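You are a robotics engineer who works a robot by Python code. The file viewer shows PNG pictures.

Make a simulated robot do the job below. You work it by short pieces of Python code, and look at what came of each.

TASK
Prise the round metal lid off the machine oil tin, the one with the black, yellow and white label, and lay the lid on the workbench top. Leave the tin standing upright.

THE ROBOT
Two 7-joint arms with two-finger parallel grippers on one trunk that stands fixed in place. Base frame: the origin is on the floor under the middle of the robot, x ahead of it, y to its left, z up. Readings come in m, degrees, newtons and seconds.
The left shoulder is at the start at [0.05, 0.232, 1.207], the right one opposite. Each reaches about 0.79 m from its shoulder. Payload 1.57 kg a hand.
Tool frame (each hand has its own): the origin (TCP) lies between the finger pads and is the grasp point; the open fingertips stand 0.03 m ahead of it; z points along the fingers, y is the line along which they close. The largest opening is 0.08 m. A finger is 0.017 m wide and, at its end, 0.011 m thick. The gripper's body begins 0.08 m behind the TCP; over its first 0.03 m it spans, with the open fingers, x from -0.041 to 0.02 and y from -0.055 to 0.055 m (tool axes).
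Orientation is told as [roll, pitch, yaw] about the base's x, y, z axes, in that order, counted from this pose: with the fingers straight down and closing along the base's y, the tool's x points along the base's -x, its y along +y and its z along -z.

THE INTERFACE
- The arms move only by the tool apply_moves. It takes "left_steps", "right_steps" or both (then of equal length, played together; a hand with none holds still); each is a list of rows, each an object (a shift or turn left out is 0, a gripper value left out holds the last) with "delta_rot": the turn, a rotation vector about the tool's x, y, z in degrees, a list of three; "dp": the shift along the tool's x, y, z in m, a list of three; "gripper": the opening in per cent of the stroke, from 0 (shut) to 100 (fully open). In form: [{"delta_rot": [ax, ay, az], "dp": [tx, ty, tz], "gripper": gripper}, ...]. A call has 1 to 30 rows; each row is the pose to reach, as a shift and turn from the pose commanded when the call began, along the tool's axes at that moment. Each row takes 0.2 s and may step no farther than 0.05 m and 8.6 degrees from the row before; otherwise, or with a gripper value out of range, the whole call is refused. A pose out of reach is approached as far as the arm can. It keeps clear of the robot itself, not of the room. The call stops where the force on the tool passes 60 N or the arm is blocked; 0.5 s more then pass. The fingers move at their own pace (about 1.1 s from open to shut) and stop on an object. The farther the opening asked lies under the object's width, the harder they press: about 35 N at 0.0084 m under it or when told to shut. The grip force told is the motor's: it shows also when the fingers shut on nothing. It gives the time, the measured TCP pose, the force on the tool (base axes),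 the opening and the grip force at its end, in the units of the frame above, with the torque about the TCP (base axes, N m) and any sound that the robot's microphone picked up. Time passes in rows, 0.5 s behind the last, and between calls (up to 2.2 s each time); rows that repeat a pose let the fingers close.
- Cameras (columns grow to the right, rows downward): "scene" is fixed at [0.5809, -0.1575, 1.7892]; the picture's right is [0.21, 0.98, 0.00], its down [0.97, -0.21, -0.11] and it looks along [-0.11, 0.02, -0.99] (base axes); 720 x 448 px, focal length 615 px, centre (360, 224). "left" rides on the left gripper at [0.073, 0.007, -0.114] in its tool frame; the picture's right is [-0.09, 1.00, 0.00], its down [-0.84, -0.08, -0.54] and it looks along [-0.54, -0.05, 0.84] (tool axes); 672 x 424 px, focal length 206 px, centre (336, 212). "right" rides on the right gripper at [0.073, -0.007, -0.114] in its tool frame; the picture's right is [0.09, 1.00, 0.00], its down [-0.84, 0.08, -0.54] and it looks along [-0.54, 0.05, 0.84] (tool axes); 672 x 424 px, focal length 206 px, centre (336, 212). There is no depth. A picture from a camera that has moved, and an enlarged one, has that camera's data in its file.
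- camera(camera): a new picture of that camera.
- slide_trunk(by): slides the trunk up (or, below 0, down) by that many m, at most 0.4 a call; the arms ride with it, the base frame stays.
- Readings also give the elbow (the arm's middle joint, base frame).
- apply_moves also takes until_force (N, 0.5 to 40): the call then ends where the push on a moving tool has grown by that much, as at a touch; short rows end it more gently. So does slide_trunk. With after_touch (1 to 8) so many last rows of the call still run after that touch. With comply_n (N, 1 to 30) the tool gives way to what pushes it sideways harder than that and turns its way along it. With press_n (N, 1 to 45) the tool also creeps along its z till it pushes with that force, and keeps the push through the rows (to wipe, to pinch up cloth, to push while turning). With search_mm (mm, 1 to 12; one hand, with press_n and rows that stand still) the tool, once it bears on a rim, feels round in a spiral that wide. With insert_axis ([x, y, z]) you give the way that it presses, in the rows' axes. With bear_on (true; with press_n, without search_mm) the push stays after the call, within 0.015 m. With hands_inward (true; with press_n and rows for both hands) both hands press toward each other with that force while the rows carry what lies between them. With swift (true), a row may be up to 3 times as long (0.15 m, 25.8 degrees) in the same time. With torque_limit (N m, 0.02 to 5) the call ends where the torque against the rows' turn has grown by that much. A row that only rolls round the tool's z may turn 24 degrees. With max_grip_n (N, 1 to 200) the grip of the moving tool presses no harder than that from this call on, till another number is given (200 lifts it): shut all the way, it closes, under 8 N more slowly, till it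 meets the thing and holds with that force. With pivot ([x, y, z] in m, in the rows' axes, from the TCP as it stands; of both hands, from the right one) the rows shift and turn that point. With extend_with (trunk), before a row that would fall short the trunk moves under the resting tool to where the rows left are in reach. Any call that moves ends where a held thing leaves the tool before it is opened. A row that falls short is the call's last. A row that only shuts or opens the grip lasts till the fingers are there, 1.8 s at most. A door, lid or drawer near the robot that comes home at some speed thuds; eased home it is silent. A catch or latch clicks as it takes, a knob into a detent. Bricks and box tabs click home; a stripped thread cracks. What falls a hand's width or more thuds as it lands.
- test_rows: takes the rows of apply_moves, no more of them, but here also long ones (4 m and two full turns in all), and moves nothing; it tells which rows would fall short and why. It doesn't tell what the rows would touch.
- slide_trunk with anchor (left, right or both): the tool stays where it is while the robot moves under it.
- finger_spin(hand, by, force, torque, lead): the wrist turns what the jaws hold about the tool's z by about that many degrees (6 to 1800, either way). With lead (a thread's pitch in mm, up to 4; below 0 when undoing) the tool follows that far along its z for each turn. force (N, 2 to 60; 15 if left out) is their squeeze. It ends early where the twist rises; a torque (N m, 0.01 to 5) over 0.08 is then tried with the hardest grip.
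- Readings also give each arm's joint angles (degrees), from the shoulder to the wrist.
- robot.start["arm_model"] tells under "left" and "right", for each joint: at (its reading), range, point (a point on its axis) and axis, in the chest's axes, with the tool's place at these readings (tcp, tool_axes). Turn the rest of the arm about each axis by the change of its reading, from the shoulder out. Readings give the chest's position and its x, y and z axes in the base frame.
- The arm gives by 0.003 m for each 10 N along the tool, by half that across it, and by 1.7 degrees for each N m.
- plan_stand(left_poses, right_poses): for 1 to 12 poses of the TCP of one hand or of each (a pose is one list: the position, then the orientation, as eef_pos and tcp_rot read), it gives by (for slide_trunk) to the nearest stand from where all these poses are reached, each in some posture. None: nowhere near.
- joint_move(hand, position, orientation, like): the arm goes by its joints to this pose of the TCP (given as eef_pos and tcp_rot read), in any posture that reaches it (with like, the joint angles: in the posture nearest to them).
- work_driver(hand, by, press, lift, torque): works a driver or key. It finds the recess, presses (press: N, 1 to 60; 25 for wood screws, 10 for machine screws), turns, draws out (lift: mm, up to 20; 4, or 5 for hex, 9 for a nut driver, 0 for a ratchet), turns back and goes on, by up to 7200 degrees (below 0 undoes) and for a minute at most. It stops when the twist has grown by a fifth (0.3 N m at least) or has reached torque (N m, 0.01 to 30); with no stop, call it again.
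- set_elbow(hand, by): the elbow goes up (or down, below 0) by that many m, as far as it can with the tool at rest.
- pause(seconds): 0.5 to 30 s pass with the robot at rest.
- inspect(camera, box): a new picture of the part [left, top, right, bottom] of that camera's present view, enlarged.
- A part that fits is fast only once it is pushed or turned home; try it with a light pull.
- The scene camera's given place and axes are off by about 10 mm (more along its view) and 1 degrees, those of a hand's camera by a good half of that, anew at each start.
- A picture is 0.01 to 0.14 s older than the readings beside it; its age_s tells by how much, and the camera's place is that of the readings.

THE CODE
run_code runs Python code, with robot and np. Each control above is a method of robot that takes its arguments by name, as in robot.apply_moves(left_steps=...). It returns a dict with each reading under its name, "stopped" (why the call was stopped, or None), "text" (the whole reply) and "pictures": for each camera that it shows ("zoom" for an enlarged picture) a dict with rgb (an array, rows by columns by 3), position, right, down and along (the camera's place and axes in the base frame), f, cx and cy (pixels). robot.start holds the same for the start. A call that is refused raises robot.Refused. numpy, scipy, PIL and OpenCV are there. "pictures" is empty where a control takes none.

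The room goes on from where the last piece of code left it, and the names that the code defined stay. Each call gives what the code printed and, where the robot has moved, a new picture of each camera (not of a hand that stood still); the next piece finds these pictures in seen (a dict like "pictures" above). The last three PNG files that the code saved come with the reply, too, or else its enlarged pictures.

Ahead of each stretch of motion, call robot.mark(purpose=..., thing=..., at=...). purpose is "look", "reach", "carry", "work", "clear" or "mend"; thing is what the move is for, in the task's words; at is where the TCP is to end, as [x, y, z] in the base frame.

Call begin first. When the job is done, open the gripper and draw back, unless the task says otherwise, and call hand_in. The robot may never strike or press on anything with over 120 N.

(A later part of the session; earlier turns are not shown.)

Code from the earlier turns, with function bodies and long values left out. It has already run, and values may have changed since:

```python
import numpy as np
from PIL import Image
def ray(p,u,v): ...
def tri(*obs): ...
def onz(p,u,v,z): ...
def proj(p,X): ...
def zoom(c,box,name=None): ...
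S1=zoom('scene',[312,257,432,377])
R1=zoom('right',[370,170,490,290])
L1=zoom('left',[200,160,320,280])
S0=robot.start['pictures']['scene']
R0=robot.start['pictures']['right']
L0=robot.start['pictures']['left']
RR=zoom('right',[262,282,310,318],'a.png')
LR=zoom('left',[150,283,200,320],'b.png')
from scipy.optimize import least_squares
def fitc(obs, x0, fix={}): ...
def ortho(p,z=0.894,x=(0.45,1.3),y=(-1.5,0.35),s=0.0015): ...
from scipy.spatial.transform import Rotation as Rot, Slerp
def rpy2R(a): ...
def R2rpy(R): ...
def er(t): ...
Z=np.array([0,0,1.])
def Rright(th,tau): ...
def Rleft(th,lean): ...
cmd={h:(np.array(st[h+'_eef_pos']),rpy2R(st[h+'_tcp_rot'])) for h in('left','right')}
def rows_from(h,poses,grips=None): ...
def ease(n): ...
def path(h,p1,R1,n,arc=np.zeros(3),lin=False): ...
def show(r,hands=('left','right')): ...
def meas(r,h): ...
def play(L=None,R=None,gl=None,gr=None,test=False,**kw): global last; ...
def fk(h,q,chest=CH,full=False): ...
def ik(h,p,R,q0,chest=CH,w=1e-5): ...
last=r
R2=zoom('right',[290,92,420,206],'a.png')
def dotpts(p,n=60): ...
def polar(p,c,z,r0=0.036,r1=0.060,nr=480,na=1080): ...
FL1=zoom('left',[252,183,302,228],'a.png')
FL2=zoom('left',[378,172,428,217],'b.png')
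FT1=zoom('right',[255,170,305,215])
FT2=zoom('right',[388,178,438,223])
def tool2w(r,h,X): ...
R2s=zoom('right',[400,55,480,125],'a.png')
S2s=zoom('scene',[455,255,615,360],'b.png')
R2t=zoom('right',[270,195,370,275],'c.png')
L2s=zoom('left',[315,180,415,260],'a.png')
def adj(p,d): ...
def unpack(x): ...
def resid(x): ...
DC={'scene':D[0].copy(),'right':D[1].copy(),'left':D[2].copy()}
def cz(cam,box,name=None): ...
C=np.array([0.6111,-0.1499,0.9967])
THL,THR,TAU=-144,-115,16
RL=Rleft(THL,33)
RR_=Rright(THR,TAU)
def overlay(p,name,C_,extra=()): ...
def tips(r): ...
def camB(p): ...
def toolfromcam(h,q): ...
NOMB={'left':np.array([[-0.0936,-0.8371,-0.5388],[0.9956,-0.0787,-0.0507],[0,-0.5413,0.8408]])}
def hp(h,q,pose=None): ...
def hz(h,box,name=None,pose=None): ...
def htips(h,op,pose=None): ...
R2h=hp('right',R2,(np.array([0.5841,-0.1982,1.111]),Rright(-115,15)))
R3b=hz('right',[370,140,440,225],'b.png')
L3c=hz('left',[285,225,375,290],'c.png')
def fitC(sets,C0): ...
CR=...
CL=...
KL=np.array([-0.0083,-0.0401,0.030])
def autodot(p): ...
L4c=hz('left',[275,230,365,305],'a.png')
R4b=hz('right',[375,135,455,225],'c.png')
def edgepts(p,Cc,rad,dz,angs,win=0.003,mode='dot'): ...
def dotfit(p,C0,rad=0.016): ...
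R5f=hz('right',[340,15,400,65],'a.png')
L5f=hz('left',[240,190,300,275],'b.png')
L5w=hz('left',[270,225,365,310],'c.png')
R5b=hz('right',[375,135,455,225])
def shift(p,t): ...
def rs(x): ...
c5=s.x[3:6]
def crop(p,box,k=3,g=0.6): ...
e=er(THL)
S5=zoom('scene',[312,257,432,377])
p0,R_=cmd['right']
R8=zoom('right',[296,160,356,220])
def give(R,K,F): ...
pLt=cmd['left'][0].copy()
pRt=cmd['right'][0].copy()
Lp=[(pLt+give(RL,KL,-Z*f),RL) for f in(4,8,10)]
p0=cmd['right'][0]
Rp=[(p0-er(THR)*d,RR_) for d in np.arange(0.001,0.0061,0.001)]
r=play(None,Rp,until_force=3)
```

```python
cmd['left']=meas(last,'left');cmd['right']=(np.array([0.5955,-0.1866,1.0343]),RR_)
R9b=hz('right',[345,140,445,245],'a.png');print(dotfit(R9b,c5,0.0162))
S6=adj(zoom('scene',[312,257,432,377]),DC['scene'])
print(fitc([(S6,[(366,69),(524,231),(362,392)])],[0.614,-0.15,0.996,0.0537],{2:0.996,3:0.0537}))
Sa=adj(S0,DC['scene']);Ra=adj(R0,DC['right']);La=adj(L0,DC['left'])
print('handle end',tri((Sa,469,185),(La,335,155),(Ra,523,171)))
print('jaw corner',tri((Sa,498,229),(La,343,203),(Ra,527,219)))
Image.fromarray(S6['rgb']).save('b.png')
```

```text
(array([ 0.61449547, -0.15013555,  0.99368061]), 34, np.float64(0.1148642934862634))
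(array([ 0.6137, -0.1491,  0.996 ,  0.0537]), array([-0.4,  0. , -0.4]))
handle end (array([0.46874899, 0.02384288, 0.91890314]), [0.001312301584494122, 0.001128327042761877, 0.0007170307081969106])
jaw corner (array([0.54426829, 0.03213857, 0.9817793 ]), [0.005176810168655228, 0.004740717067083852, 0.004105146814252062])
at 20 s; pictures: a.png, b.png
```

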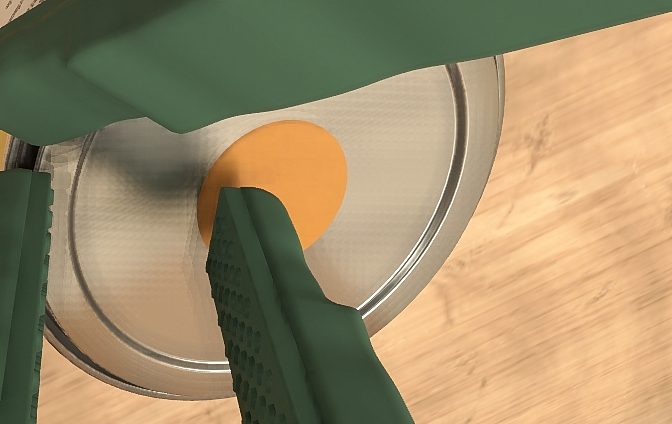

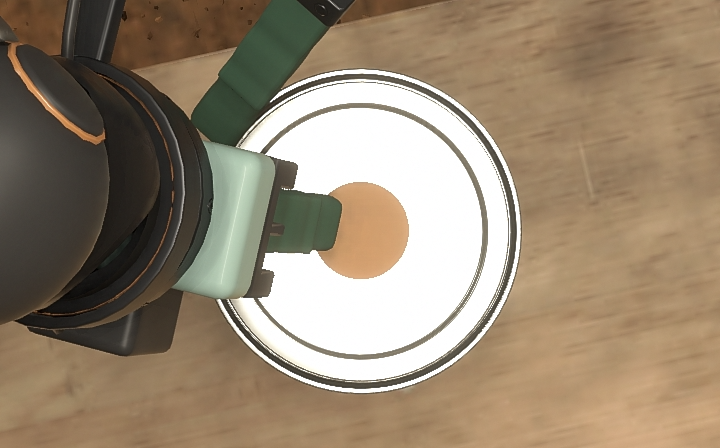

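```python
C=np.array([0.6137,-0.1495,0.996]);ZT=1.001
def rpose(r_,z_,tau,op=0.0284,th=None):
    th=THR if th is None else th
    R=Rright(th,tau);return np.array([C[0],C[1],z_])+r_*er(th)-R@np.array([0,-op/2,0.03]),R
RL2=Rleft(-115,33);KLc=np.array([0,-0.0401,0.03])
tipL1=np.array([C[0],C[1],ZT+0.003])+0.0525*er(65)
p0,Ra_=cmd['left'];tipL0=p0+Ra_@KLc;sl=Slerp([0,1],Rot.from_matrix([Ra_,RL2]))
Lp=[]
for a,up in zip([0.0,0.06,0.2,0.4,0.6,0.8,0.93,1,1],[0.005,0.01,0.013,0.014,0.013,0.010,0.006,0.002,0]):
    R=sl(a).as_matrix();tp=tipL0+(tipL1-tipL0)*a+up*Z+0.016*4*a*(1-a)*er(140)
    Lp.append((tp-R@KLc,R))
Rp=[rpose(a/1000,b,t) for a,b,t in((47,1.004,17),(50,1.0055,21),(54,1.005,27),(57,1.003,33),(58,0.999,39),(57.5,0.995,43),(57,0.993,45),(56.5,0.992,45),(56.5,0.992,45))]
print(play(Lp,Rp,test=True)['text'])
for p,R in Lp:
    lf=p+R@[0,0.0455,0.03];print(np.round(p+R@KLc,3),np.round(lf,3),round(np.hypot(*(lf-C)[:2]),3))
```

```text
every row is in reach
[ 0.565 -0.186  1.006] [ 0.524 -0.128  0.958] 0.092
[ 0.567 -0.179  1.011] [ 0.524 -0.122  0.963] 0.094
[ 0.572 -0.163  1.015] [ 0.525 -0.109  0.967] 0.098
[ 0.582 -0.142  1.016] [ 0.529 -0.094  0.969] 0.101
[ 0.596 -0.126  1.016] [ 0.539 -0.083  0.969] 0.1
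[ 0.614 -0.112  1.013] [ 0.552 -0.075  0.966] 0.096
[ 0.628 -0.105  1.01 ] [ 0.564 -0.073  0.963] 0.092
[ 0.636 -0.102  1.006] [ 0.571 -0.072  0.959] 0.089
[ 0.636 -0.102  1.004] [ 0.571 -0.072  0.957] 0.089
at 20 s; pictures: scene
```

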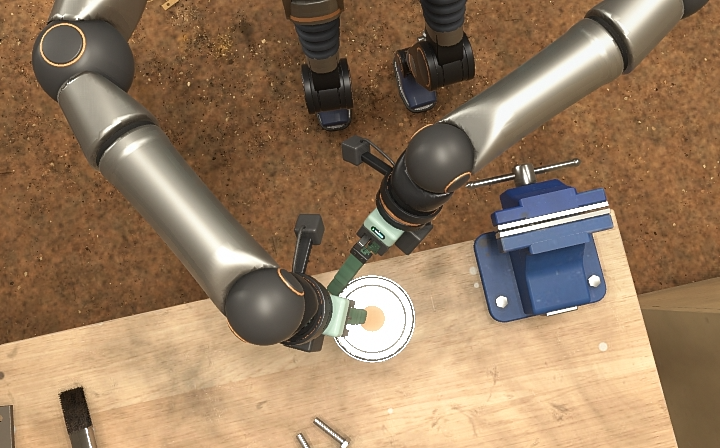

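```python
robot.mark(purpose='mend',thing='lid of the machine oil tin',at=Rp[-1][0].tolist())
r=play(Lp,Rp);show(r);print(cmd['left'][0],cmd['right'][0])
R10=hz('right',[290,130,440,240],'a.png');L10=hz('left',[250,150,400,270],'b.png')
```

```text
stopped: None t 21.9
left [0.5924, -0.0818, 1.0077] [-32.9, 0.2, 65.2] F [0.4, 0.0, -0.5] T [0.0, 0.0, 0.01] open 0.0802 0.1
right [0.5847, -0.2124, 1.0231] [44.5, 0.2, -25.0] F [0.5, 0.0, 0.0] T [-0.03, 0.01, -0.03] open 0.0284 0.0
[ 0.59059938 -0.08080067  1.00732009] [ 0.58510046 -0.21083192  1.02325412]
at 22 s; pictures: scene, right, left, a.png, b.png
```

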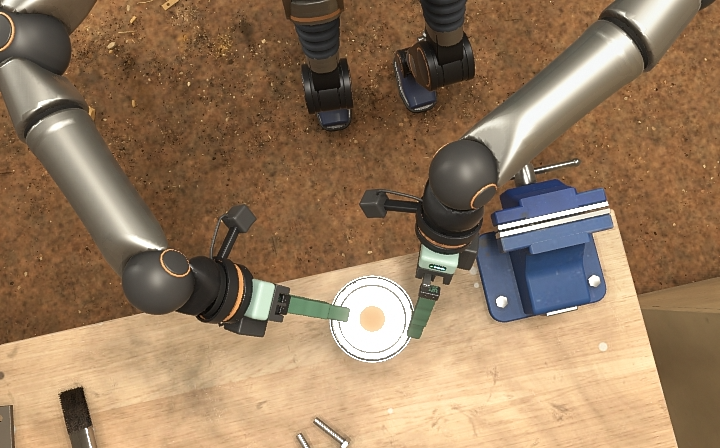

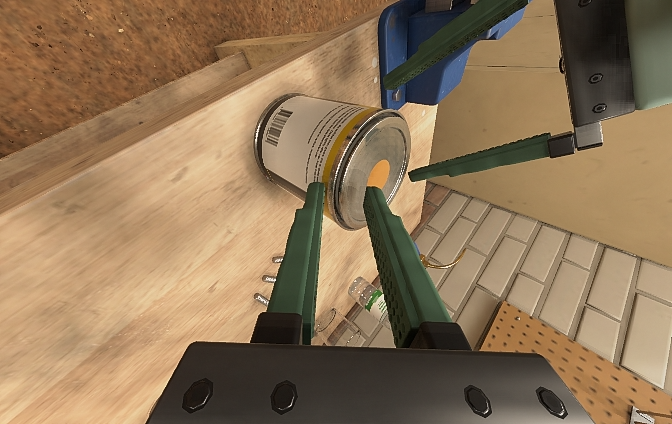

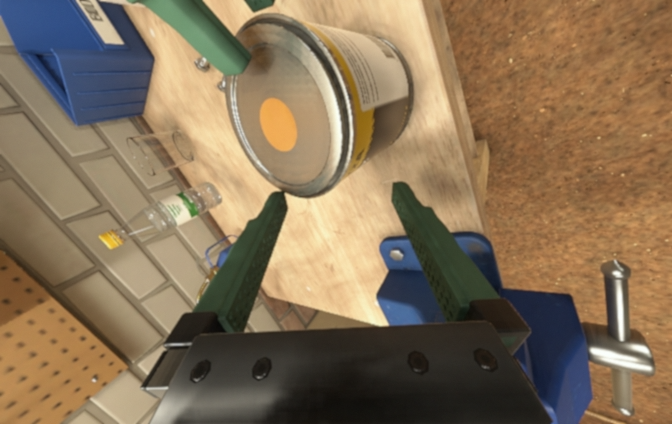

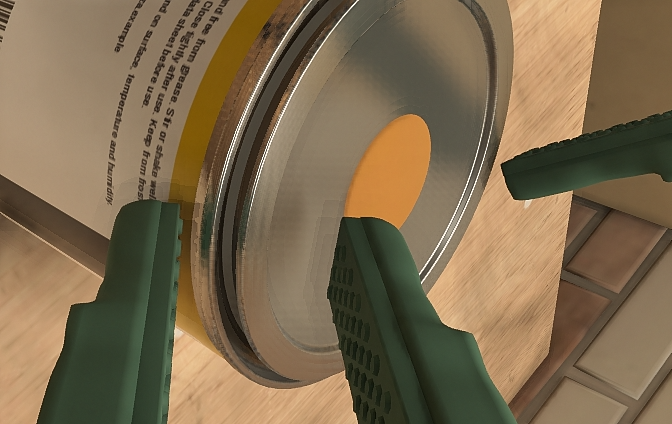

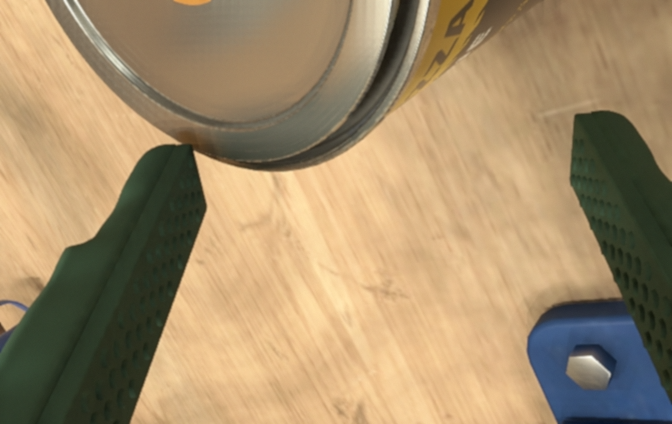

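```python
R10a=zoom('right',[385,155,435,195],'a.png');L10a=zoom('left',[210,0,290,85],'b.png');L10d=zoom('left',[215,5,365,205],'c.png')
R10d=zoom('right',[320,100,420,235])
for nm,h,p in(('R10',"right",R10d),('L10','left',L10d)):
    print(nm,dotfit(hp(h,p),C,0.0161), dotfit(hp(h,p,meas(last,h)),C,0.0161))
for X in htips('left',0.0802,meas(last,'left')): print(np.round(proj(hp('right',R10a,meas(last,'right')),X)))
for X in htips('right',0.0284,meas(last,'right')): print(np.round(proj(hp('left',L10a,meas(last,'left')),X)))
st10=last
```

```text
R10 (array([ 0.60954656, -0.15266618,  0.99956658]), 31, np.float64(0.15769443065097552)) (array([ 0.61062996, -0.15279757,  0.99759053]), 31, np.float64(0.13546162114148544))
L10 (array([ 0.60971796, -0.14767926,  0.99714762]), 45, np.float64(0.15876744822729774)) (array([ 0.61185297, -0.14864635,  0.99754952]), 45, np.float64(0.13393886719633044))
[  94. -706.]
[333. 175.]
[ 191. -699.]
[413. 140.]
[336. 238.]
[440. -14.]
[237. 263.]
[335.  29.]
at 22 s; pictures: a.png, b.png, c.png
```

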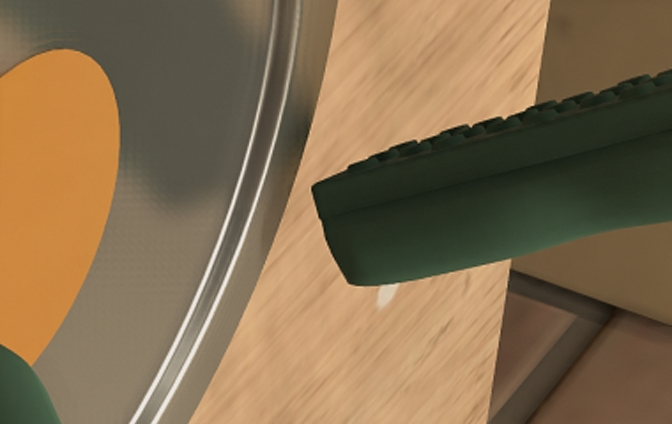

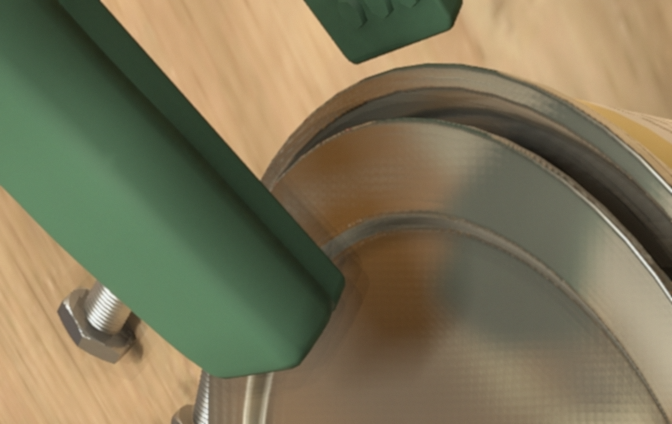

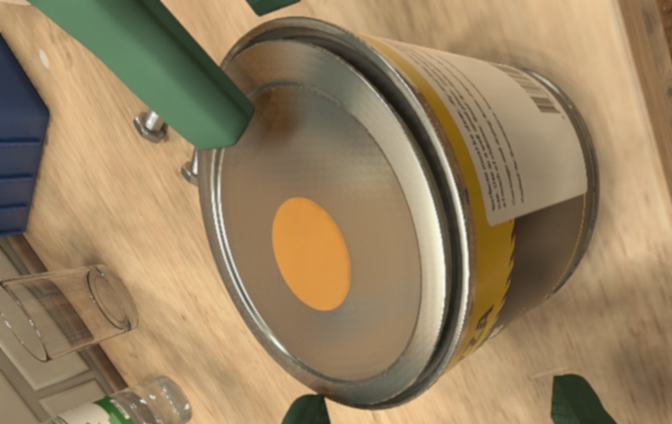

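```python
ST={0:{'left':([0.4096,0.0334,1.2353],[0,-0.05,0]),'right':([0.4161,-0.3596,1.2129],[0,0,0])},
 2:{'right':([0.5842,-0.1977,1.1111],[15.05,0.1,-25.1])},
 3:{'left':([0.5317,-0.1442,1.0165],[-32.9,0,36.0]),'right':([0.5913,-0.1913,1.0459],[15.7,0.15,-25])},
 4:{'left':([0.5326,-0.1477,0.9952],[-32.9,0,36.1]),'right':([0.5935,-0.1921,1.035],[15.7,0.15,-25])},
 5:{'left':([0.5354,-0.1462,0.9944],[-32.9,0,36.0])},
 10:{'left':([0.5918,-0.0815,1.0075],[-32.9,0.2,65.2]),'right':([0.5848,-0.2119,1.0231],[44.5,0.2,-25])}}
keys=[(s,h) for s in ST for h in ST[s]]
def ctr(p,c0):
    c,_,_=dotfit(p,c0,0.0161);return proj(p,c+0.0028*Z)
obsP={'s1':[(0,'right',R1,221,295),(0,'left',L1,423,309),(2,'right',R2t,523,42),(10,'right',R10a,388,289),(10,'left',L10d,44,58)],
 's2':[(0,'right',R1,502,135),(0,'left',L1,590,124),(2,'right',R2s,224,123),(0,'left',L2s,162,79.5),(None,'scene',S2s,97,68)],
 's3':[(0,'right',R1,489,160),(0,'left',L1,593,150),(2,'right',R2s,229,215),(0,'left',L2s,165,118.5),(None,'scene',S2s,110,128.5)],
 's4':[(0,'right',R1,602,298),(None,'scene',S2s,650,392),(0,'left',L2s,467.5,291)],
 'bolt':[(0,'right',R1,520,209),(2,'right',R2s,375,304),(None,'scene',S2s,218,200),(10,'left',L10,590,365)],
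 'red':[(0,'right',RR,303,270),(0,'left',LR,355,270)],
 'dotA':[(None,'scene',S1,358.7,223.4),(2,'right',R2,*ctr(R2h,CR)),(3,'right',R3b,*ctr(R3b,CR)),(3,'left',L3c,*ctr(L3c,CL)),(4,'right',R4b,*ctr(R4b,CR)),(4,'left',L4c,*ctr(L4c,CL))],
 'dotB':[(4,'right',R5b,*ctr(R5b,CR)),(5,'left',L5w,*ctr(L5w,CL))],
 'dotC':[(None,'scene',S6,360.5,230.5),(10,'right',R10d,*ctr(hp('right',R10d),C)),(10,'left',L10d,*ctr(hp('left',L10d),C))]}
obsP['s1']=obsP['s1'][:3]
cross=[((4,'right'),R5f,(5,'left'),[.0082,.0401],136,269),((4,'right'),R5f,(5,'left'),[-.0082,.0401],273,404),((5,'left'),L5f,(4,'right'),[.0082,.0142],376,288),
 ((10,'right'),R10a,(10,'left'),[.0082,-.0401],312,185),((10,'left'),L10a,(10,'right'),[.0082,.0142],346,281),((10,'left'),L10a,(10,'right'),[.0082,-.0142],464,17),((10,'left'),L10a,(10,'right'),[-.0082,-.0142],356,65)]
own=[('right',FT1,[.0082,-.0399],404,92),('right',FT1,[-.0082,-.0399],412,288),('right',FT2,[.0082,.0399],234,103),('right',FT2,[-.0082,.0399],182,290),
      ('left',FL1,[.0082,-.0401],403,72),('left',FL1,[-.0082,-.0401],444,250),('left',FL2,[.0082,.0401],237,96),('left',FL2,[-.0082,.0401],225,275)]
NB={h:(lambda u:u[0]@u[2])(np.linalg.svd(NOMB[h])) for h in NOMB};NT={'left':np.array([.073,.007,-.114]),'right':np.array([.073,-.007,-.114])}
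pn=list(obsP)
def up2(x):
    M={h:(NT[h]+x[6*i:6*i+3],NB[h]@Rot.from_rotvec(x[6*i+3:6*i+6]).as_matrix()) for i,h in enumerate(('left','right'))}
    E={k:(np.array(ST[k[0]][k[1]][0])+x[19+6*i:22+6*i],Rot.from_rotvec(x[22+6*i:25+6*i]).as_matrix()@rpy2R(ST[k[0]][k[1]][1])) for i,k in enumerate(keys)}
    return M,E,x[12:18],x[18],x[19+6*len(keys):].reshape(-1,3)
def camof(M,pose,h,q):
    p,R=pose;B=R@M[h][1];return dict(q,position=p+R@M[h][0],right=B[:,0],down=B[:,1],along=B[:,2])
def rs2(x,szt):
    M,E,ds,zt,P=up2(x);out=[]
    for i in(0,1): out+=list(x[6*i:6*i+3]/0.007)+list(x[6*i+3:6*i+6]/0.01)
    out+=list(ds[:3]/[.008,.008,.015])+list(ds[3:]/0.017)+[(zt-0.03)/szt]
    for i in range(len(keys)): out+=list(x[19+6*i:22+6*i]/0.0008)+list(x[22+6*i:25+6*i]/0.002)
    for n,X in zip(pn,P):
        for s_,h,q,u,v in obsP[n]:
            c=adj(dict(q,**{k:S0[k] for k in('position','right','down','along')}),ds) if h=='scene' else camof(M,E[(s_,h)],h,q)
            out+=list((proj(c,X)-[u,v])/(q['f']/(615 if h=='scene' else 205.6)*0.3))
    out+=[(P[i,2]-P[0,2])/0.0002 for i in(1,2,3)]+[(P[i,2]-P[6,2])/0.0002 for i in(7,8)]
    for k,q,k2,X,u,v in cross: out+=list((proj(camof(M,E[k],k[1],q),E[k2][0]+E[k2][1]@[*X,zt])-[u,v])/4)
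    for h,q,X,u,v in own: out+=list((proj(camof(M,(np.zeros(3),np.eye(3)),h,q),[*X,zt])-[u,v])/4)
    return np.array(out)
P0=[[0.7525,-0.1539,0.8774],[0.5858,0.0071,0.8774],[0.6069,0.0067,0.8775],[0.7314,0.1616,0.8774],[0.6367,0.0328,0.8969],[0.839,-0.4607,0.9996],[.611,-.15,.999],[.614,-.149,.999],[.613,-.149,.999]]
x0=np.r_[np.zeros(18),0.03,np.zeros(6*len(keys)),np.ravel(P0)]
for szt in(1e-4,0.01):
    s2=least_squares(rs2,x0,x_scale=0.003,args=(szt,));M,E,ds,zt,P=up2(s2.x)
    print('cost',s2.cost,'zt',zt,np.sqrt(np.diag(np.linalg.inv(s2.jac.T@s2.jac)))[18]);print(np.round(s2.x[:18]*1000,1));print(dict(zip(pn,np.round(P,4).tolist())));print({k:np.round(s2.x[19+6*i:22+6*i]*1000,1).tolist() for i,k in enumerate(keys)})
```

```text
cost 32.392230519350434 zt 0.03001666705911407 9.921628038709292e-05
[  2.3  -3.    6.2  -5.4   7.4  -5.3  -5.5  -6.   14.1   3.7   4.9   7.1
   5.1  -8.6  19.1 -12.6  -7.5   7.6]
{'s1': [0.7511, -0.1539, 0.8766], 's2': [0.584, 0.0072, 0.8766], 's3': [0.6052, 0.0069, 0.8767], 's4': [0.7297, 0.1623, 0.8766], 'bolt': [0.6349, 0.0328, 0.8962], 'red': [0.8388, -0.4607, 0.9975], 'dotA': [0.61, -0.1507, 0.999], 'dotB': [0.6126, -0.1499, 0.999], 'dotC': [0.6125, -0.1502, 0.9991]}
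{(0, 'left'): [-0.4, -0.0, -0.3], (0, 'right'): [-0.1, 0.2, 0.0], (2, 'right'): [-0.4, -0.0, -0.5], (3, 'left'): [0.3, 0.2, 0.4], (3, 'right'): [0.0, -0.1, 0.0], (4, 'left'): [0.3, -0.1, 0.6], (4, 'right'): [-0.6, 0.5, 0.2], (5, 'left'): [1.1, -0.3, 0.2], (10, 'left'): [-0.1, -1.3, -0.2], (10, 'right'): [-0.0, 0.8, -0.4]}
cost 31.50785209052788 zt 0.03106119788100045 0.0007913385419007578
[  2.4  -3.    7.4  -5.9   7.5  -5.8  -5.4  -6.   15.2   2.8   4.7   6.8
   5.2  -9.1  19.9 -13.6  -7.5   7.6]
{'s1': [0.7516, -0.1539, 0.8755], 's2': [0.5844, 0.0072, 0.8755], 's3': [0.6055, 0.0069, 0.8755], 's4': [0.7301, 0.1624, 0.8755], 'bolt': [0.6353, 0.0329, 0.8951], 'red': [0.8396, -0.4608, 0.9964], 'dotA': [0.6101, -0.1508, 0.9982], 'dotB': [0.6128, -0.1499, 0.9982], 'dotC': [0.6127, -0.1502, 0.9983]}
{(0, 'left'): [-0.4, -0.1, -0.3], (0, 'right'): [-0.1, 0.2, 0.0], (2, 'right'): [-0.4, -0.2, -0.5], (3, 'left'): [0.3, 0.5, 0.4], (3, 'right'): [0.1, -0.2, 0.0], (4, 'left'): [0.3, 0.2, 0.6], (4, 'right'): [-0.5, 0.2, 0.3], (5, 'left'): [1.0, 0.0, 0.2], (10, 'left'): [-0.3, -1.1, -0.2], (10, 'right'): [-0.1, 0.3, -0.5]}
at 22 s; pictures: none, as the robot has not moved
```

```python
s2=least_squares(rs2,x0,x_scale=0.003,args=(1e-4,));M,E,ds,zt,P=up2(s2.x)
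TM={h:M[h] for h in M};DC['scene']=ds
C=np.array([0.6125,-0.1502,0.9962]);ZT=1.0008;ZB=0.8767
ax=[0,np.sin(np.radians(27)),np.cos(np.radians(27))]
robot.mark(purpose='work',thing='machine oil tin',at=(cmd['left'][0]-0.003*Z).tolist())
r=robot.apply_moves(left_steps=[{'dp':[0,0,0]}]*6,press_n=28,insert_axis=ax,bear_on=True);last=r;print(r['text'])
R11=zoom('right',[385,155,435,195],'a.png');L11=zoom('left',[250,165,310,215],'b.png')
```

```text
t: 23.5
left_eef_pos: [0.5943, -0.0819, 1.0006]
left_tcp_rot: [-36.2, 0.5, 65.1]
left_wrist_force: [-5.2, 4.9, 24.8]
left_mean force: [-3.86, 3.71, 16.47]
left_still pressing with: 28
left_wrist_torque: [-0.66, -1.03, 0.04]
left_opening: 0.0802
left_grip_force: 0.0
left_joint angles: [91.2, 0.6, -100.1, 65.4, -111.4, 54.8, -40.0]
left_elbow: [0.3447, 0.2154, 1.214]
right_eef_pos: [0.5819, -0.2108, 1.0238]
right_tcp_rot: [44.5, 0.0, -25.0]
right_wrist_force: [-0.1, 0.8, 0.1]
right_mean force: [0.09, 0.07, 0.06]
right_wrist_torque: [-0.01, -0.02, 0.01]
right_opening: 0.0284
right_grip_force: 0.1
right_joint angles: [76.7, 48.7, -75.0, 73.5, 112.7, -60.3, 40.3]
right_elbow: [0.2533, -0.4421, 1.1617]
left joints allow a turn about the tool's z of: [130.0, -240.0]
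trunk travel left (down, up): [-0.376, 0.067]
chest position: [-0.0032, -0.0002, 1.2061]
chest axes: [[1.0, 0.0, 0.0032], [0.0, 1.0, -0.0011], [-0.0032, 0.0011, 1.0]]
at 24 s; pictures: scene, left, a.png, b.png
```

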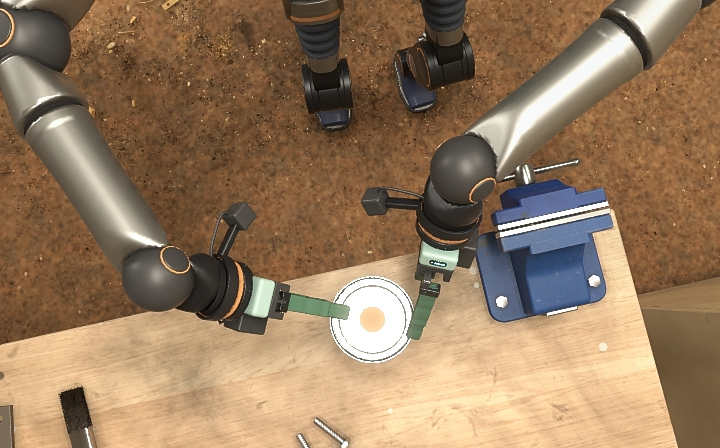

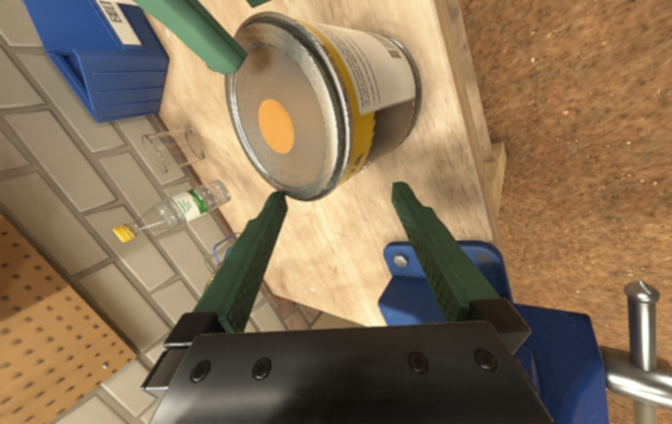

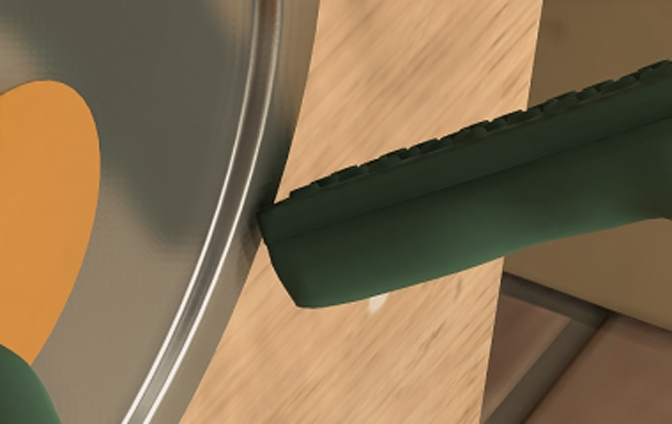

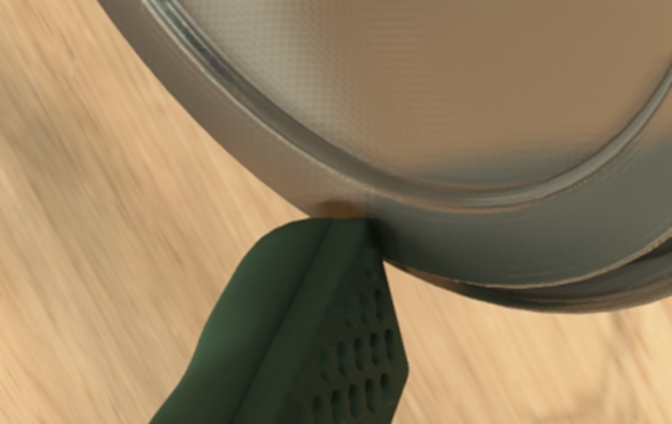

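```python
p0,R_=cmd['right'];pR_out=p0.copy()
Rp=[(p0-er(THR-5)*d,R_) for d in np.arange(0.0015,0.0101,0.001)]
robot.mark(purpose='reach',thing='lid of the machine oil tin',at=(p0-er(THR)*0.005).tolist())
r=play(None,Rp,until_force=3.5);show(r);print(r['text'])
R12=zoom('right',[300,160,360,215],'a.png');L12=zoom('left',[225,0,290,45],'b.png')
```

```text
stopped: stopped in row 8 (right hand): the force on the tool changed by as much as was asked; the commanded pose now lies on the row's line, as far along as the tool got t 25.5
left [0.594, -0.0835, 1.0006] [-36.6, 0.7, 65.3] F [-2.7, 5.3, 27.4] T [-0.66, -1.18, 0.11] open 0.0802 0.6
right [0.5842, -0.2076, 1.0244] [44.6, -0.1, -25.1] F [-0.6, -1.9, -0.8] T [-0.05, 0.0, -0.01] open 0.0286 0.7
t: 25.5
left_eef_pos: [0.594, -0.0835, 1.0006]
left_tcp_rot: [-36.6, 0.7, 65.3]
left_wrist_force: [-2.7, 5.3, 27.4]
left_still pressing with: 28
left_wrist_torque: [-0.66, -1.18, 0.11]
left_opening: 0.0802
left_grip_force: 0.6
left_joint angles: [91.1, 0.5, -100.2, 65.3, -111.9, 54.4, -39.6]
left_elbow: [0.3454, 0.2153, 1.2084]
right_eef_pos: [0.5842, -0.2076, 1.0244]
right_tcp_rot: [44.6, -0.1, -25.1]
right_wrist_force: [-0.6, -1.9, -0.8]
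right_wrist_torque: [-0.05, 0.0, -0.01]
right_opening: 0.0286
right_grip_force: 0.7
right_joint angles: [76.8, 48.2, -75.0, 73.5, 112.2, -60.2, 40.9]
right_elbow: [0.2563, -0.4412, 1.1641]
right joints allow a turn about the tool's z of: [150.0, -210.0]
trunk travel left (down, up): [-0.376, 0.067]
chest position: [-0.0033, -0.0004, 1.2061]
chest axes: [[1.0, 0.0, 0.0033], [0.0, 1.0, -0.0009], [-0.0033, 0.0009, 1.0]]
stopped in row 8 (right hand): the force on the tool changed by as much as was asked; the commanded pose now lies on the row's line, as far along as the tool got
at 26 s; pictures: scene, right, a.png, b.png
```

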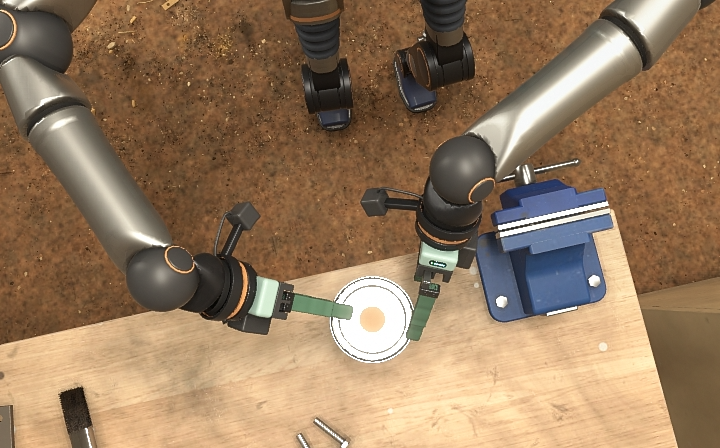

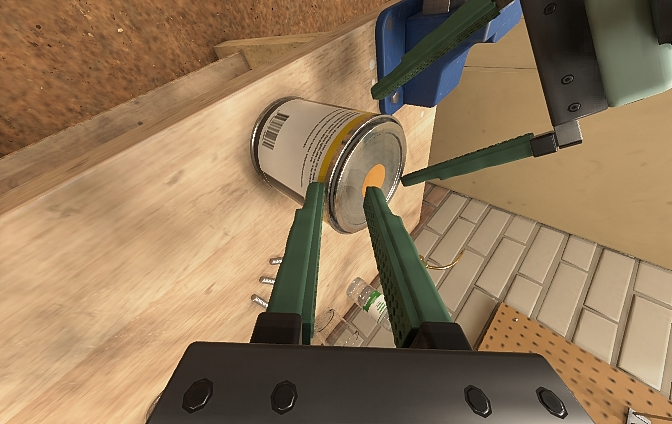

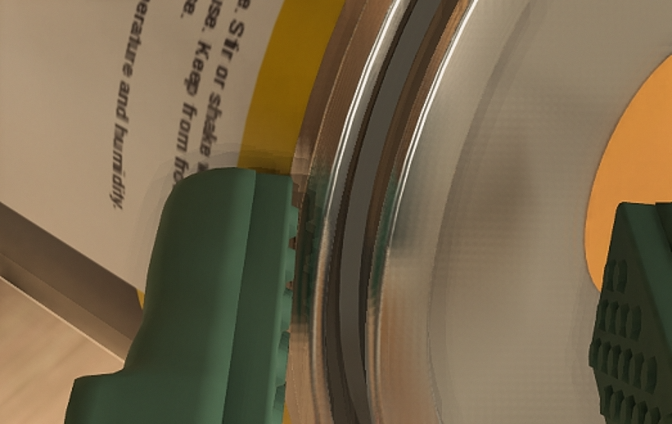

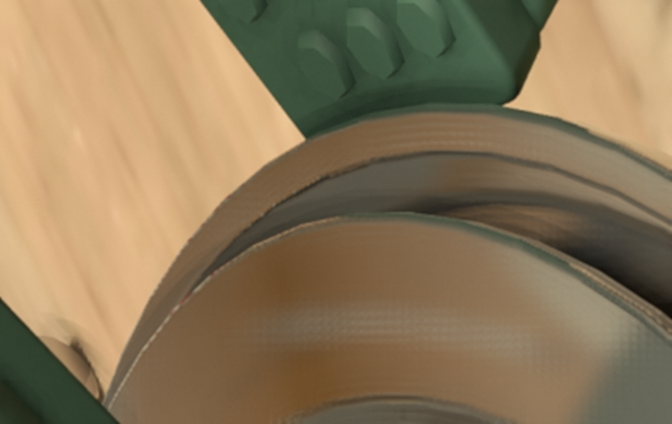

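```python
def scr(ds,pn,tau=45,**kw):
    global last
    t=np.radians(tau);up=np.array([0,np.sin(t),-np.cos(t)]);inn=[0,np.cos(t),np.sin(t)]
    r=robot.apply_moves(right_steps=[{'dp':(up*d).tolist()} for d in ds],press_n=pn,insert_axis=inn,**kw);last=r;show(r)
    F=np.array(r['right_wrist_force']);p,R=meas(r,'right');tp=p+R@[0,-r['right_opening']/2,0.03]
    print('H',round(F@er(THR),1),'V',round(-F[2],1),'side',round(F@er(THR+90),1),'tip r,z',np.round([(tp-C)@er(THR)*1000,(tp[2]-ZT)*1000],1), r.get('right_mean force'))
    return r
robot.mark(purpose='work',thing='lid of the machine oil tin',at=(cmd['right'][0]+0.005*Z).tolist())
r=scr([0.0005,0.001,0.002,0.003,0.004,0.005,0.006],6)
R13=zoom('right',[300,160,360,215],'a.png');L13=zoom('left',[225,0,290,45],'b.png')
```

```text
stopped: None t 27.2
left [0.5973, -0.0822, 1.0006] [-36.7, 0.6, 65.5] F [-0.9, 7.2, 27.2] T [-0.7, -1.1, 0.19] open 0.0803 0.3
right [0.5861, -0.2051, 1.0282] [44.1, 0.1, -25.1] F [-1.5, -4.5, -2.6] T [-0.18, 0.04, -0.06] open 0.0292 2.5
H 4.7 V 2.6 side 0.5 tip r,z [50.5 -4.3] None
at 27 s; pictures: scene, right, a.png, b.png
```

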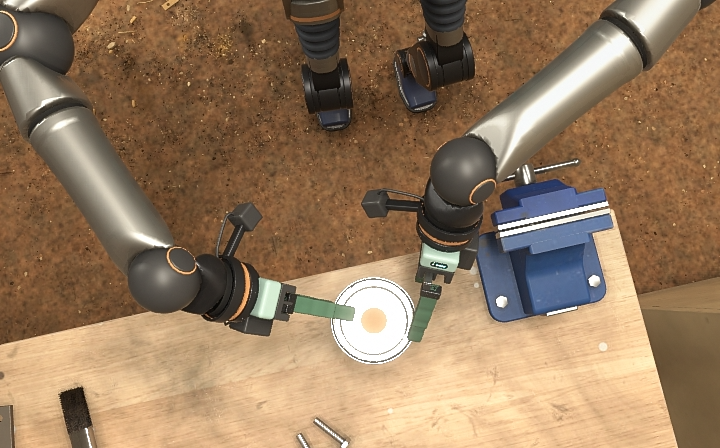

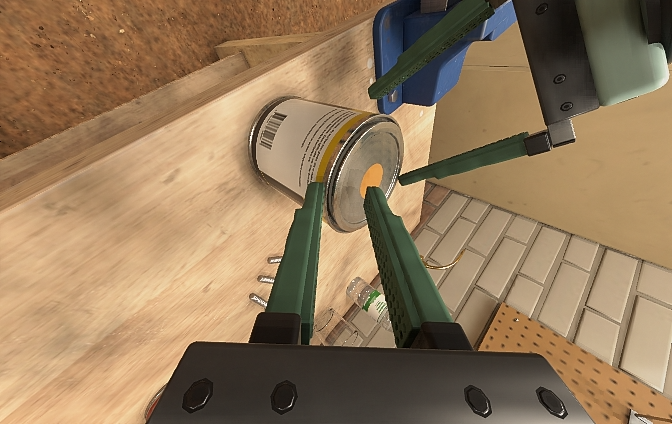

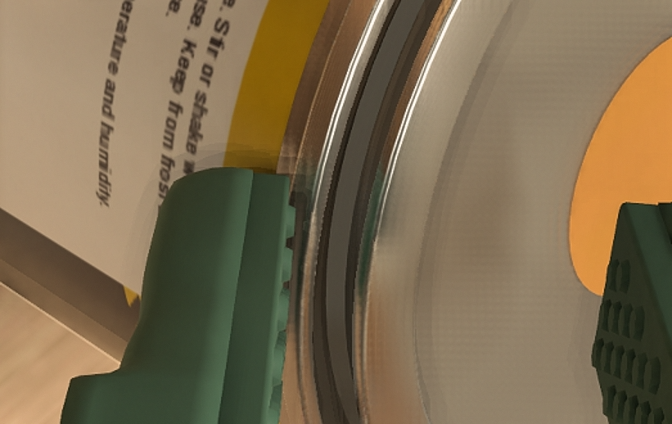

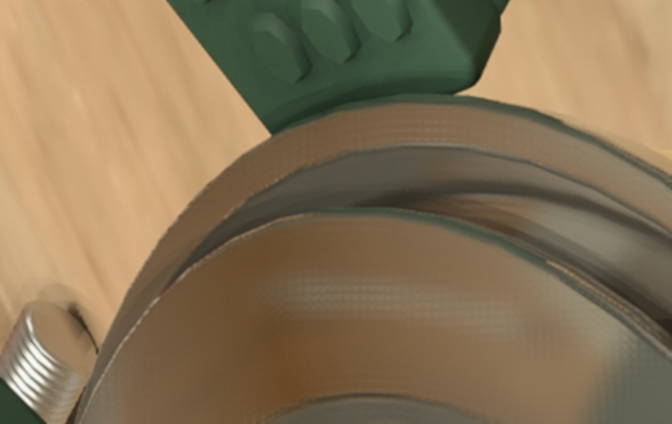

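```python
r=scr([0.001,0.002,0.003,0.004,0.005],5)
R14=zoom('right',[300,160,360,215],'a.png');L14=zoom('left',[225,0,290,45],'b.png')
```

```text
stopped: None t 28.5
left [0.5976, -0.082, 1.0006] [-36.7, 0.5, 65.7] F [-0.6, 6.3, 26.5] T [-0.71, -1.16, 0.25] open 0.0803 0.2
right [0.5853, -0.2032, 1.0333] [44.1, 0.1, -25.1] F [-2.4, -4.8, -2.1] T [-0.15, 0.07, -0.04] open 0.0292 2.0
H 5.4 V 2.1 side -0.1 tip r,z [49.1  0.8] None
at 28 s; pictures: scene, right, a.png, b.png
```

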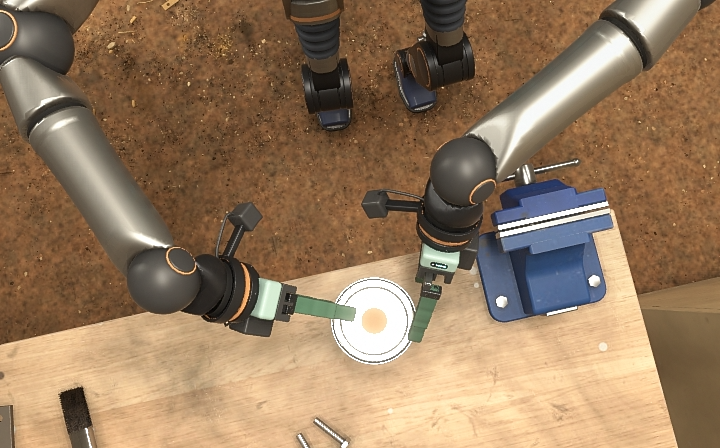

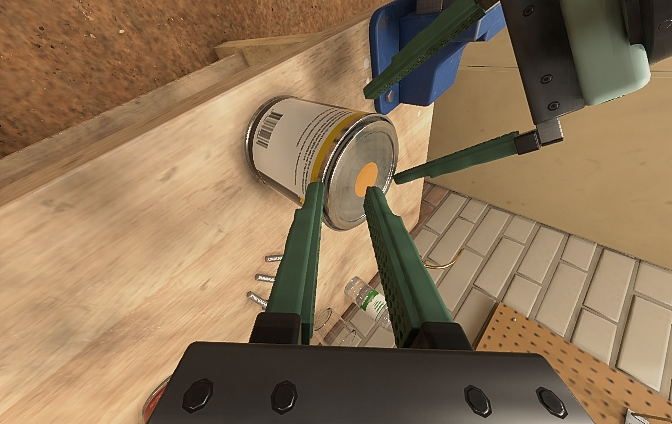

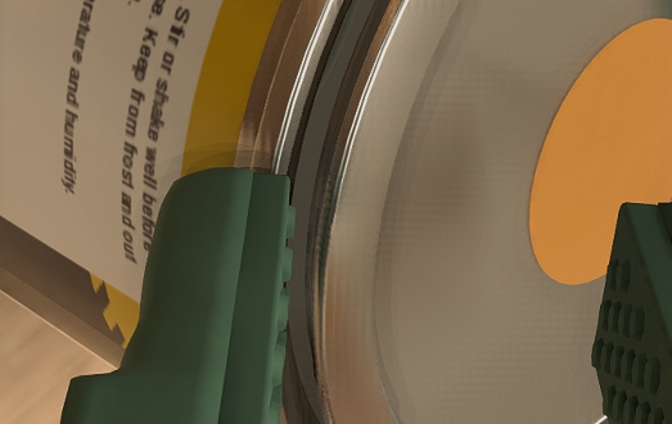

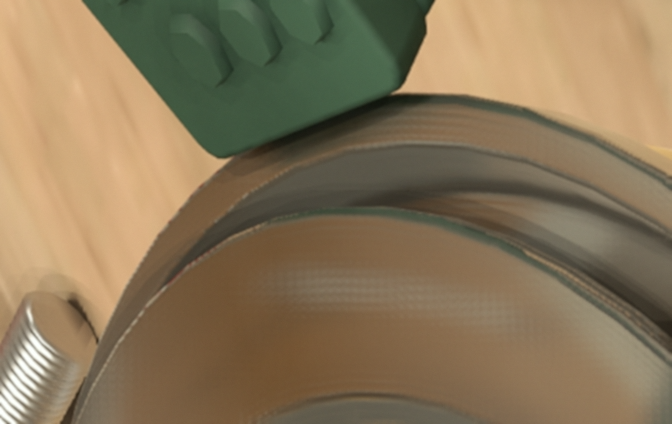

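```python
axv=np.array(ax);t=np.radians(45);out=-np.array([0,np.cos(t),np.sin(t)]);dn=-np.array([0,np.sin(t),-np.cos(t)])
Ls=[{'dp':(-axv*d).tolist()} for d in(0.0,0.002,0.006,0.012,0.019,0.025)]
Rs=[{'dp':(out*d+dn*k).tolist()} for d,k in((0.002,0.001),(0.005,0.002),(0.008,0.002),(0.011,0.002),(0.013,0.002),(0.014,0.002))]
robot.mark(purpose='mend',thing='machine oil tin',at=(np.array(last['left_eef_pos'])+0.012*Z).tolist())
r=robot.apply_moves(left_steps=Ls,right_steps=Rs);last=r;print(r['text'])
S7=adj(zoom('scene',[312,257,432,377],'a.png'),DC['scene'])
def tinC(S,c0=None):
    c0=C if c0 is None else c0
    c,n,sd=dotfit(S,np.r_[c0[:2],0.992],0.016);X=onz(S,*proj(S,c+0.0028*Z),0.999);return np.r_[X[:2],0.9962],n,sd
print(tinC(S7))
```

```text
t: 30.0
left_eef_pos: [0.5906, -0.0829, 1.0065]
left_tcp_rot: [-33.1, 0.2, 65.0]
left_wrist_force: [-0.1, -0.4, 0.7]
left_wrist_torque: [0.02, 0.0, -0.01]
left_opening: 0.0802
left_grip_force: 0.1
left_joint angles: [92.3, -0.3, -99.0, 64.0, -107.6, 58.2, -43.0]
left_elbow: [0.3461, 0.2108, 1.2187]
right_eef_pos: [0.5822, -0.2164, 1.0313]
right_tcp_rot: [44.7, 0.2, -25.0]
right_wrist_force: [-0.6, 0.7, 0.6]
right_wrist_torque: [0.01, 0.03, 0.02]
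right_opening: 0.0281
right_grip_force: 0.0
right_joint angles: [77.2, 49.4, -73.9, 74.1, 112.5, -61.7, 40.9]
right_elbow: [0.2534, -0.4435, 1.1657]
left joints allow a turn about the tool's z of: [130.0, -240.0]
right joints allow a turn about the tool's z of: [150.0, -210.0]
trunk travel left (down, up): [-0.376, 0.067]
chest position: [-0.0, 0.0004, 1.207]
chest axes: [[1.0, 0.0, 0.0001], [0.0, 1.0, 0.0001], [-0.0001, -0.0001, 1.0]]
(array([ 0.61275054, -0.14975231,  0.9962    ]), 17, np.float64(0.06152202770271968))
at 30 s; pictures: scene, right, left, a.png
```

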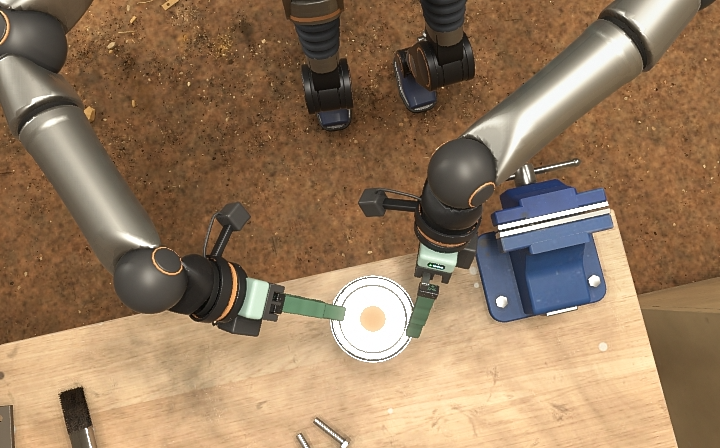

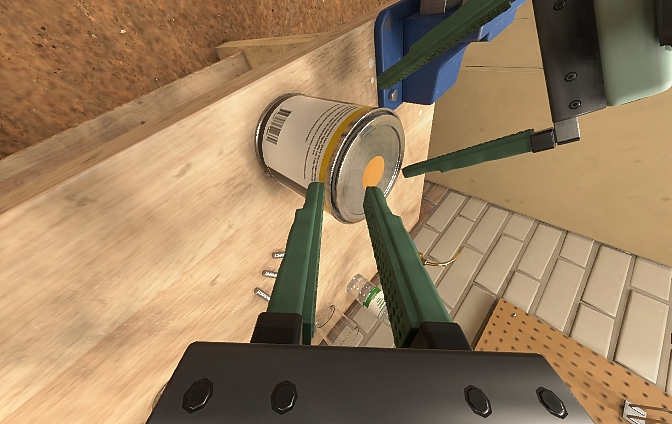

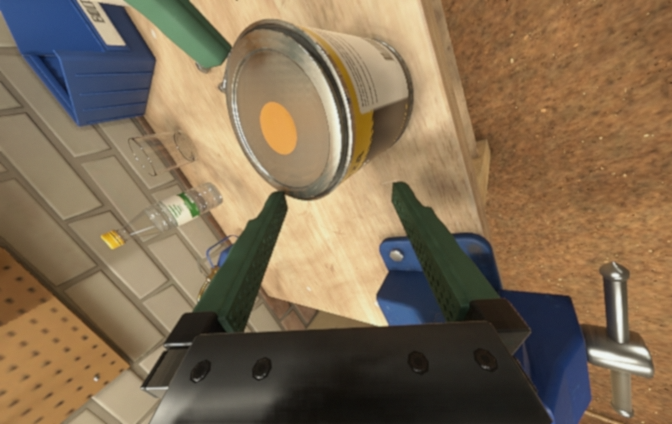

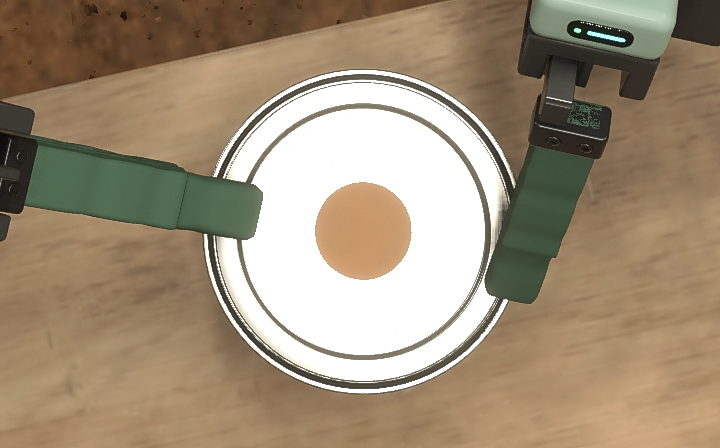

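```python
C=np.array([0.6127,-0.150,0.9962])
cmd['left']=(np.array([0.5906,-0.0826,1.0065]),RL2);cmd['right']=(np.array([0.5822,-0.2162,1.0313]),Rright(-115,44.8))
SG={'left':-1,'right':1}
def Ku(h,o): return np.array([0.0085,SG[h]*o/2,0.03])
def handpts(o):
    P=[]
    for s in(1,-1):
        for z_,w,t in((0.03,.0085,.011),(0.02,.0085,.011),(0.005,.011,.016),(-0.02,.011,.018),(-0.05,.012,.02),(-0.08,.013,.022)):
            for x_ in(-w,0,w):
                for y_ in(0,t): P.append([x_,s*(o/2+y_),z_])
    for z_,xa,xb,yy in((-0.08,-.041,.02,.058),(-0.11,-.06,.03,.058),(-0.135,-.06,.04,.045),(-0.16,-.06,.045,.045),(-0.2,-.045,.045,.045),(-0.25,-.045,.045,.045)):
        for x_ in np.linspace(xa,xb,4):
            for y_ in np.linspace(-yy,yy,5): P.append([x_,y_,z_])
    return np.array(P)
def dcyl(X,c,R,z0,z1):
    dr=np.hypot(X[:,0]-c[0],X[:,1]-c[1])-R;dz=np.maximum(X[:,2]-z1,z0-X[:,2])
    return np.where((dr<0)&(dz<0),np.maximum(dr,dz),np.hypot(np.maximum(dr,0),np.maximum(dz,0))).min()
def dbox(X,lo,hi): return np.linalg.norm(np.maximum(np.maximum(np.array(lo)-X,X-np.array(hi)),0),axis=1).min()
def clear(p,R,o):
    X=p+handpts(o)@R.T
    v=min(dbox(X,[.53,.028,.93],[.58,.17,.99]),dbox(X,[.49,.055,.86],[.68,.13,.975]),dbox(X,[.46,.018,.91],[.478,.17,.928]),dbox(X,[.55,.008,.87],[.67,.18,.90]))
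    return np.round([dcyl(X,C,0.0535,ZB,ZT)*1000,v*1000,dbox(X,[.525,-1,.8],[1.2,.2,ZB])*1000])
AL=108;HL,HR=-20,56;O1=0.048
RLh=Rleft(HL-90,90);RRh=Rright(HR-180,90)
def polar_of(h,o):
    p,R=cmd[h];k=p+R@Ku(h,o)-C;return np.hypot(*k[:2]),np.degrees(np.arctan2(k[1],k[0])),k[2]+C[2]
def mk(h,R1,o0,o1,az1,r1,z1,n,bump_r,bump_z):
    r0,a0,z0=polar_of(h,o0);sl=Slerp([0,1],Rot.from_matrix([cmd[h][1],R1]));out=[];os=[]
    for s in ease(n):
        o=o0+(o1-o0)*s;R=sl(min(s,1)).as_matrix();b=np.sin(np.pi*s)
        k=np.r_[C[:2],z0+(z1-z0)*s+bump_z*np.sin(np.pi*s**0.6)]+(r0+(r1-r0)*s+bump_r*b)*er(a0+(az1-a0)*s)
        out.append((k-R@Ku(h,o),R));os.append(o)
    return out,os
Lp,oL=mk('left',RLh,0.0802,O1,AL,0.0615,ZT-0.003,13,0.012,0.008)
Rp,oR=mk('right',RRh,0.0282,O1,AL-180,0.0615,ZT-0.003,13,0.010,0.003)
for a,b,c_,d in zip(Lp,oL,Rp,oR): print(np.round(a[0],3),clear(*a,b),np.round(c_[0],3),clear(*c_,d))
print(play(Lp,Rp,test=True)['text'])
for h,P_ in(('left',Lp),('right',Rp)):
    q=np.array(last[h+'_joint angles'])
    for p,R in P_: q,e=ik(h,p,R,q)
    print(h,np.round(q),e,np.round(fk(h,q,full=True)[2][3],3))
```

```text
[ 0.591 -0.082  1.008] [ 4. 62. 78.] [ 0.582 -0.217  1.031] [  9. 210. 116.]
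[ 0.591 -0.079  1.008] [ 6. 58. 78.] [ 0.582 -0.221  1.03 ] [ 11. 213. 114.]
[ 0.59  -0.075  1.007] [ 8. 50. 76.] [ 0.582 -0.226  1.027] [ 15. 218. 111.]
[ 0.589 -0.071  1.005] [ 9. 39. 73.] [ 0.583 -0.232  1.022] [ 17. 224. 106.]
[ 0.587 -0.066  1.001] [10. 29. 70.] [ 0.586 -0.239  1.016] [ 15. 230. 100.]
[ 0.584 -0.063  0.996] [12. 25. 66.] [ 0.59  -0.244  1.009] [ 14. 236.  93.]
[ 0.581 -0.062  0.991] [13. 18. 64.] [ 0.596 -0.247  1.002] [ 13. 241.  86.]
[ 0.577 -0.062  0.986] [13. 17. 62.] [ 0.603 -0.248  0.994] [ 12. 240.  79.]
[ 0.574 -0.065  0.982] [12. 22. 61.] [ 0.609 -0.246  0.987] [ 11. 235.  67.]
[ 0.571 -0.068  0.978] [10.  9. 58.] [ 0.615 -0.243  0.982] [  9. 229.  55.]
[ 0.57  -0.071  0.976] [ 9.  6. 50.] [ 0.619 -0.241  0.977] [  9. 224.  46.]
[ 0.569 -0.073  0.974] [ 8.  3. 45.] [ 0.621 -0.239  0.975] [  8. 221.  41.]
[ 0.568 -0.073  0.974] [ 8.  1. 43.] [ 0.622 -0.238  0.974] [  8. 220.  39.]
left hand would fall short: row 8, 9, 10, 11, 12, 13 (row 8: joint 3, 5 at its end (1 is at the shoulder); short by 0.004 m and 4.0 degrees; another posture of the arm reaches the last pose; with extend_with the robot looks for a place from which the rows are in reach)
left [ 101.  -20. -147.   84. -164.   75.   57.] 0.03845054419954998 [0.322 0.122 1.24 ]
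right [ 43.  38. -42.  51. 152. -56. -14.] 1.2150621147964027e-07 [ 0.227 -0.401  1.042]
at 30 s; pictures: scene
```

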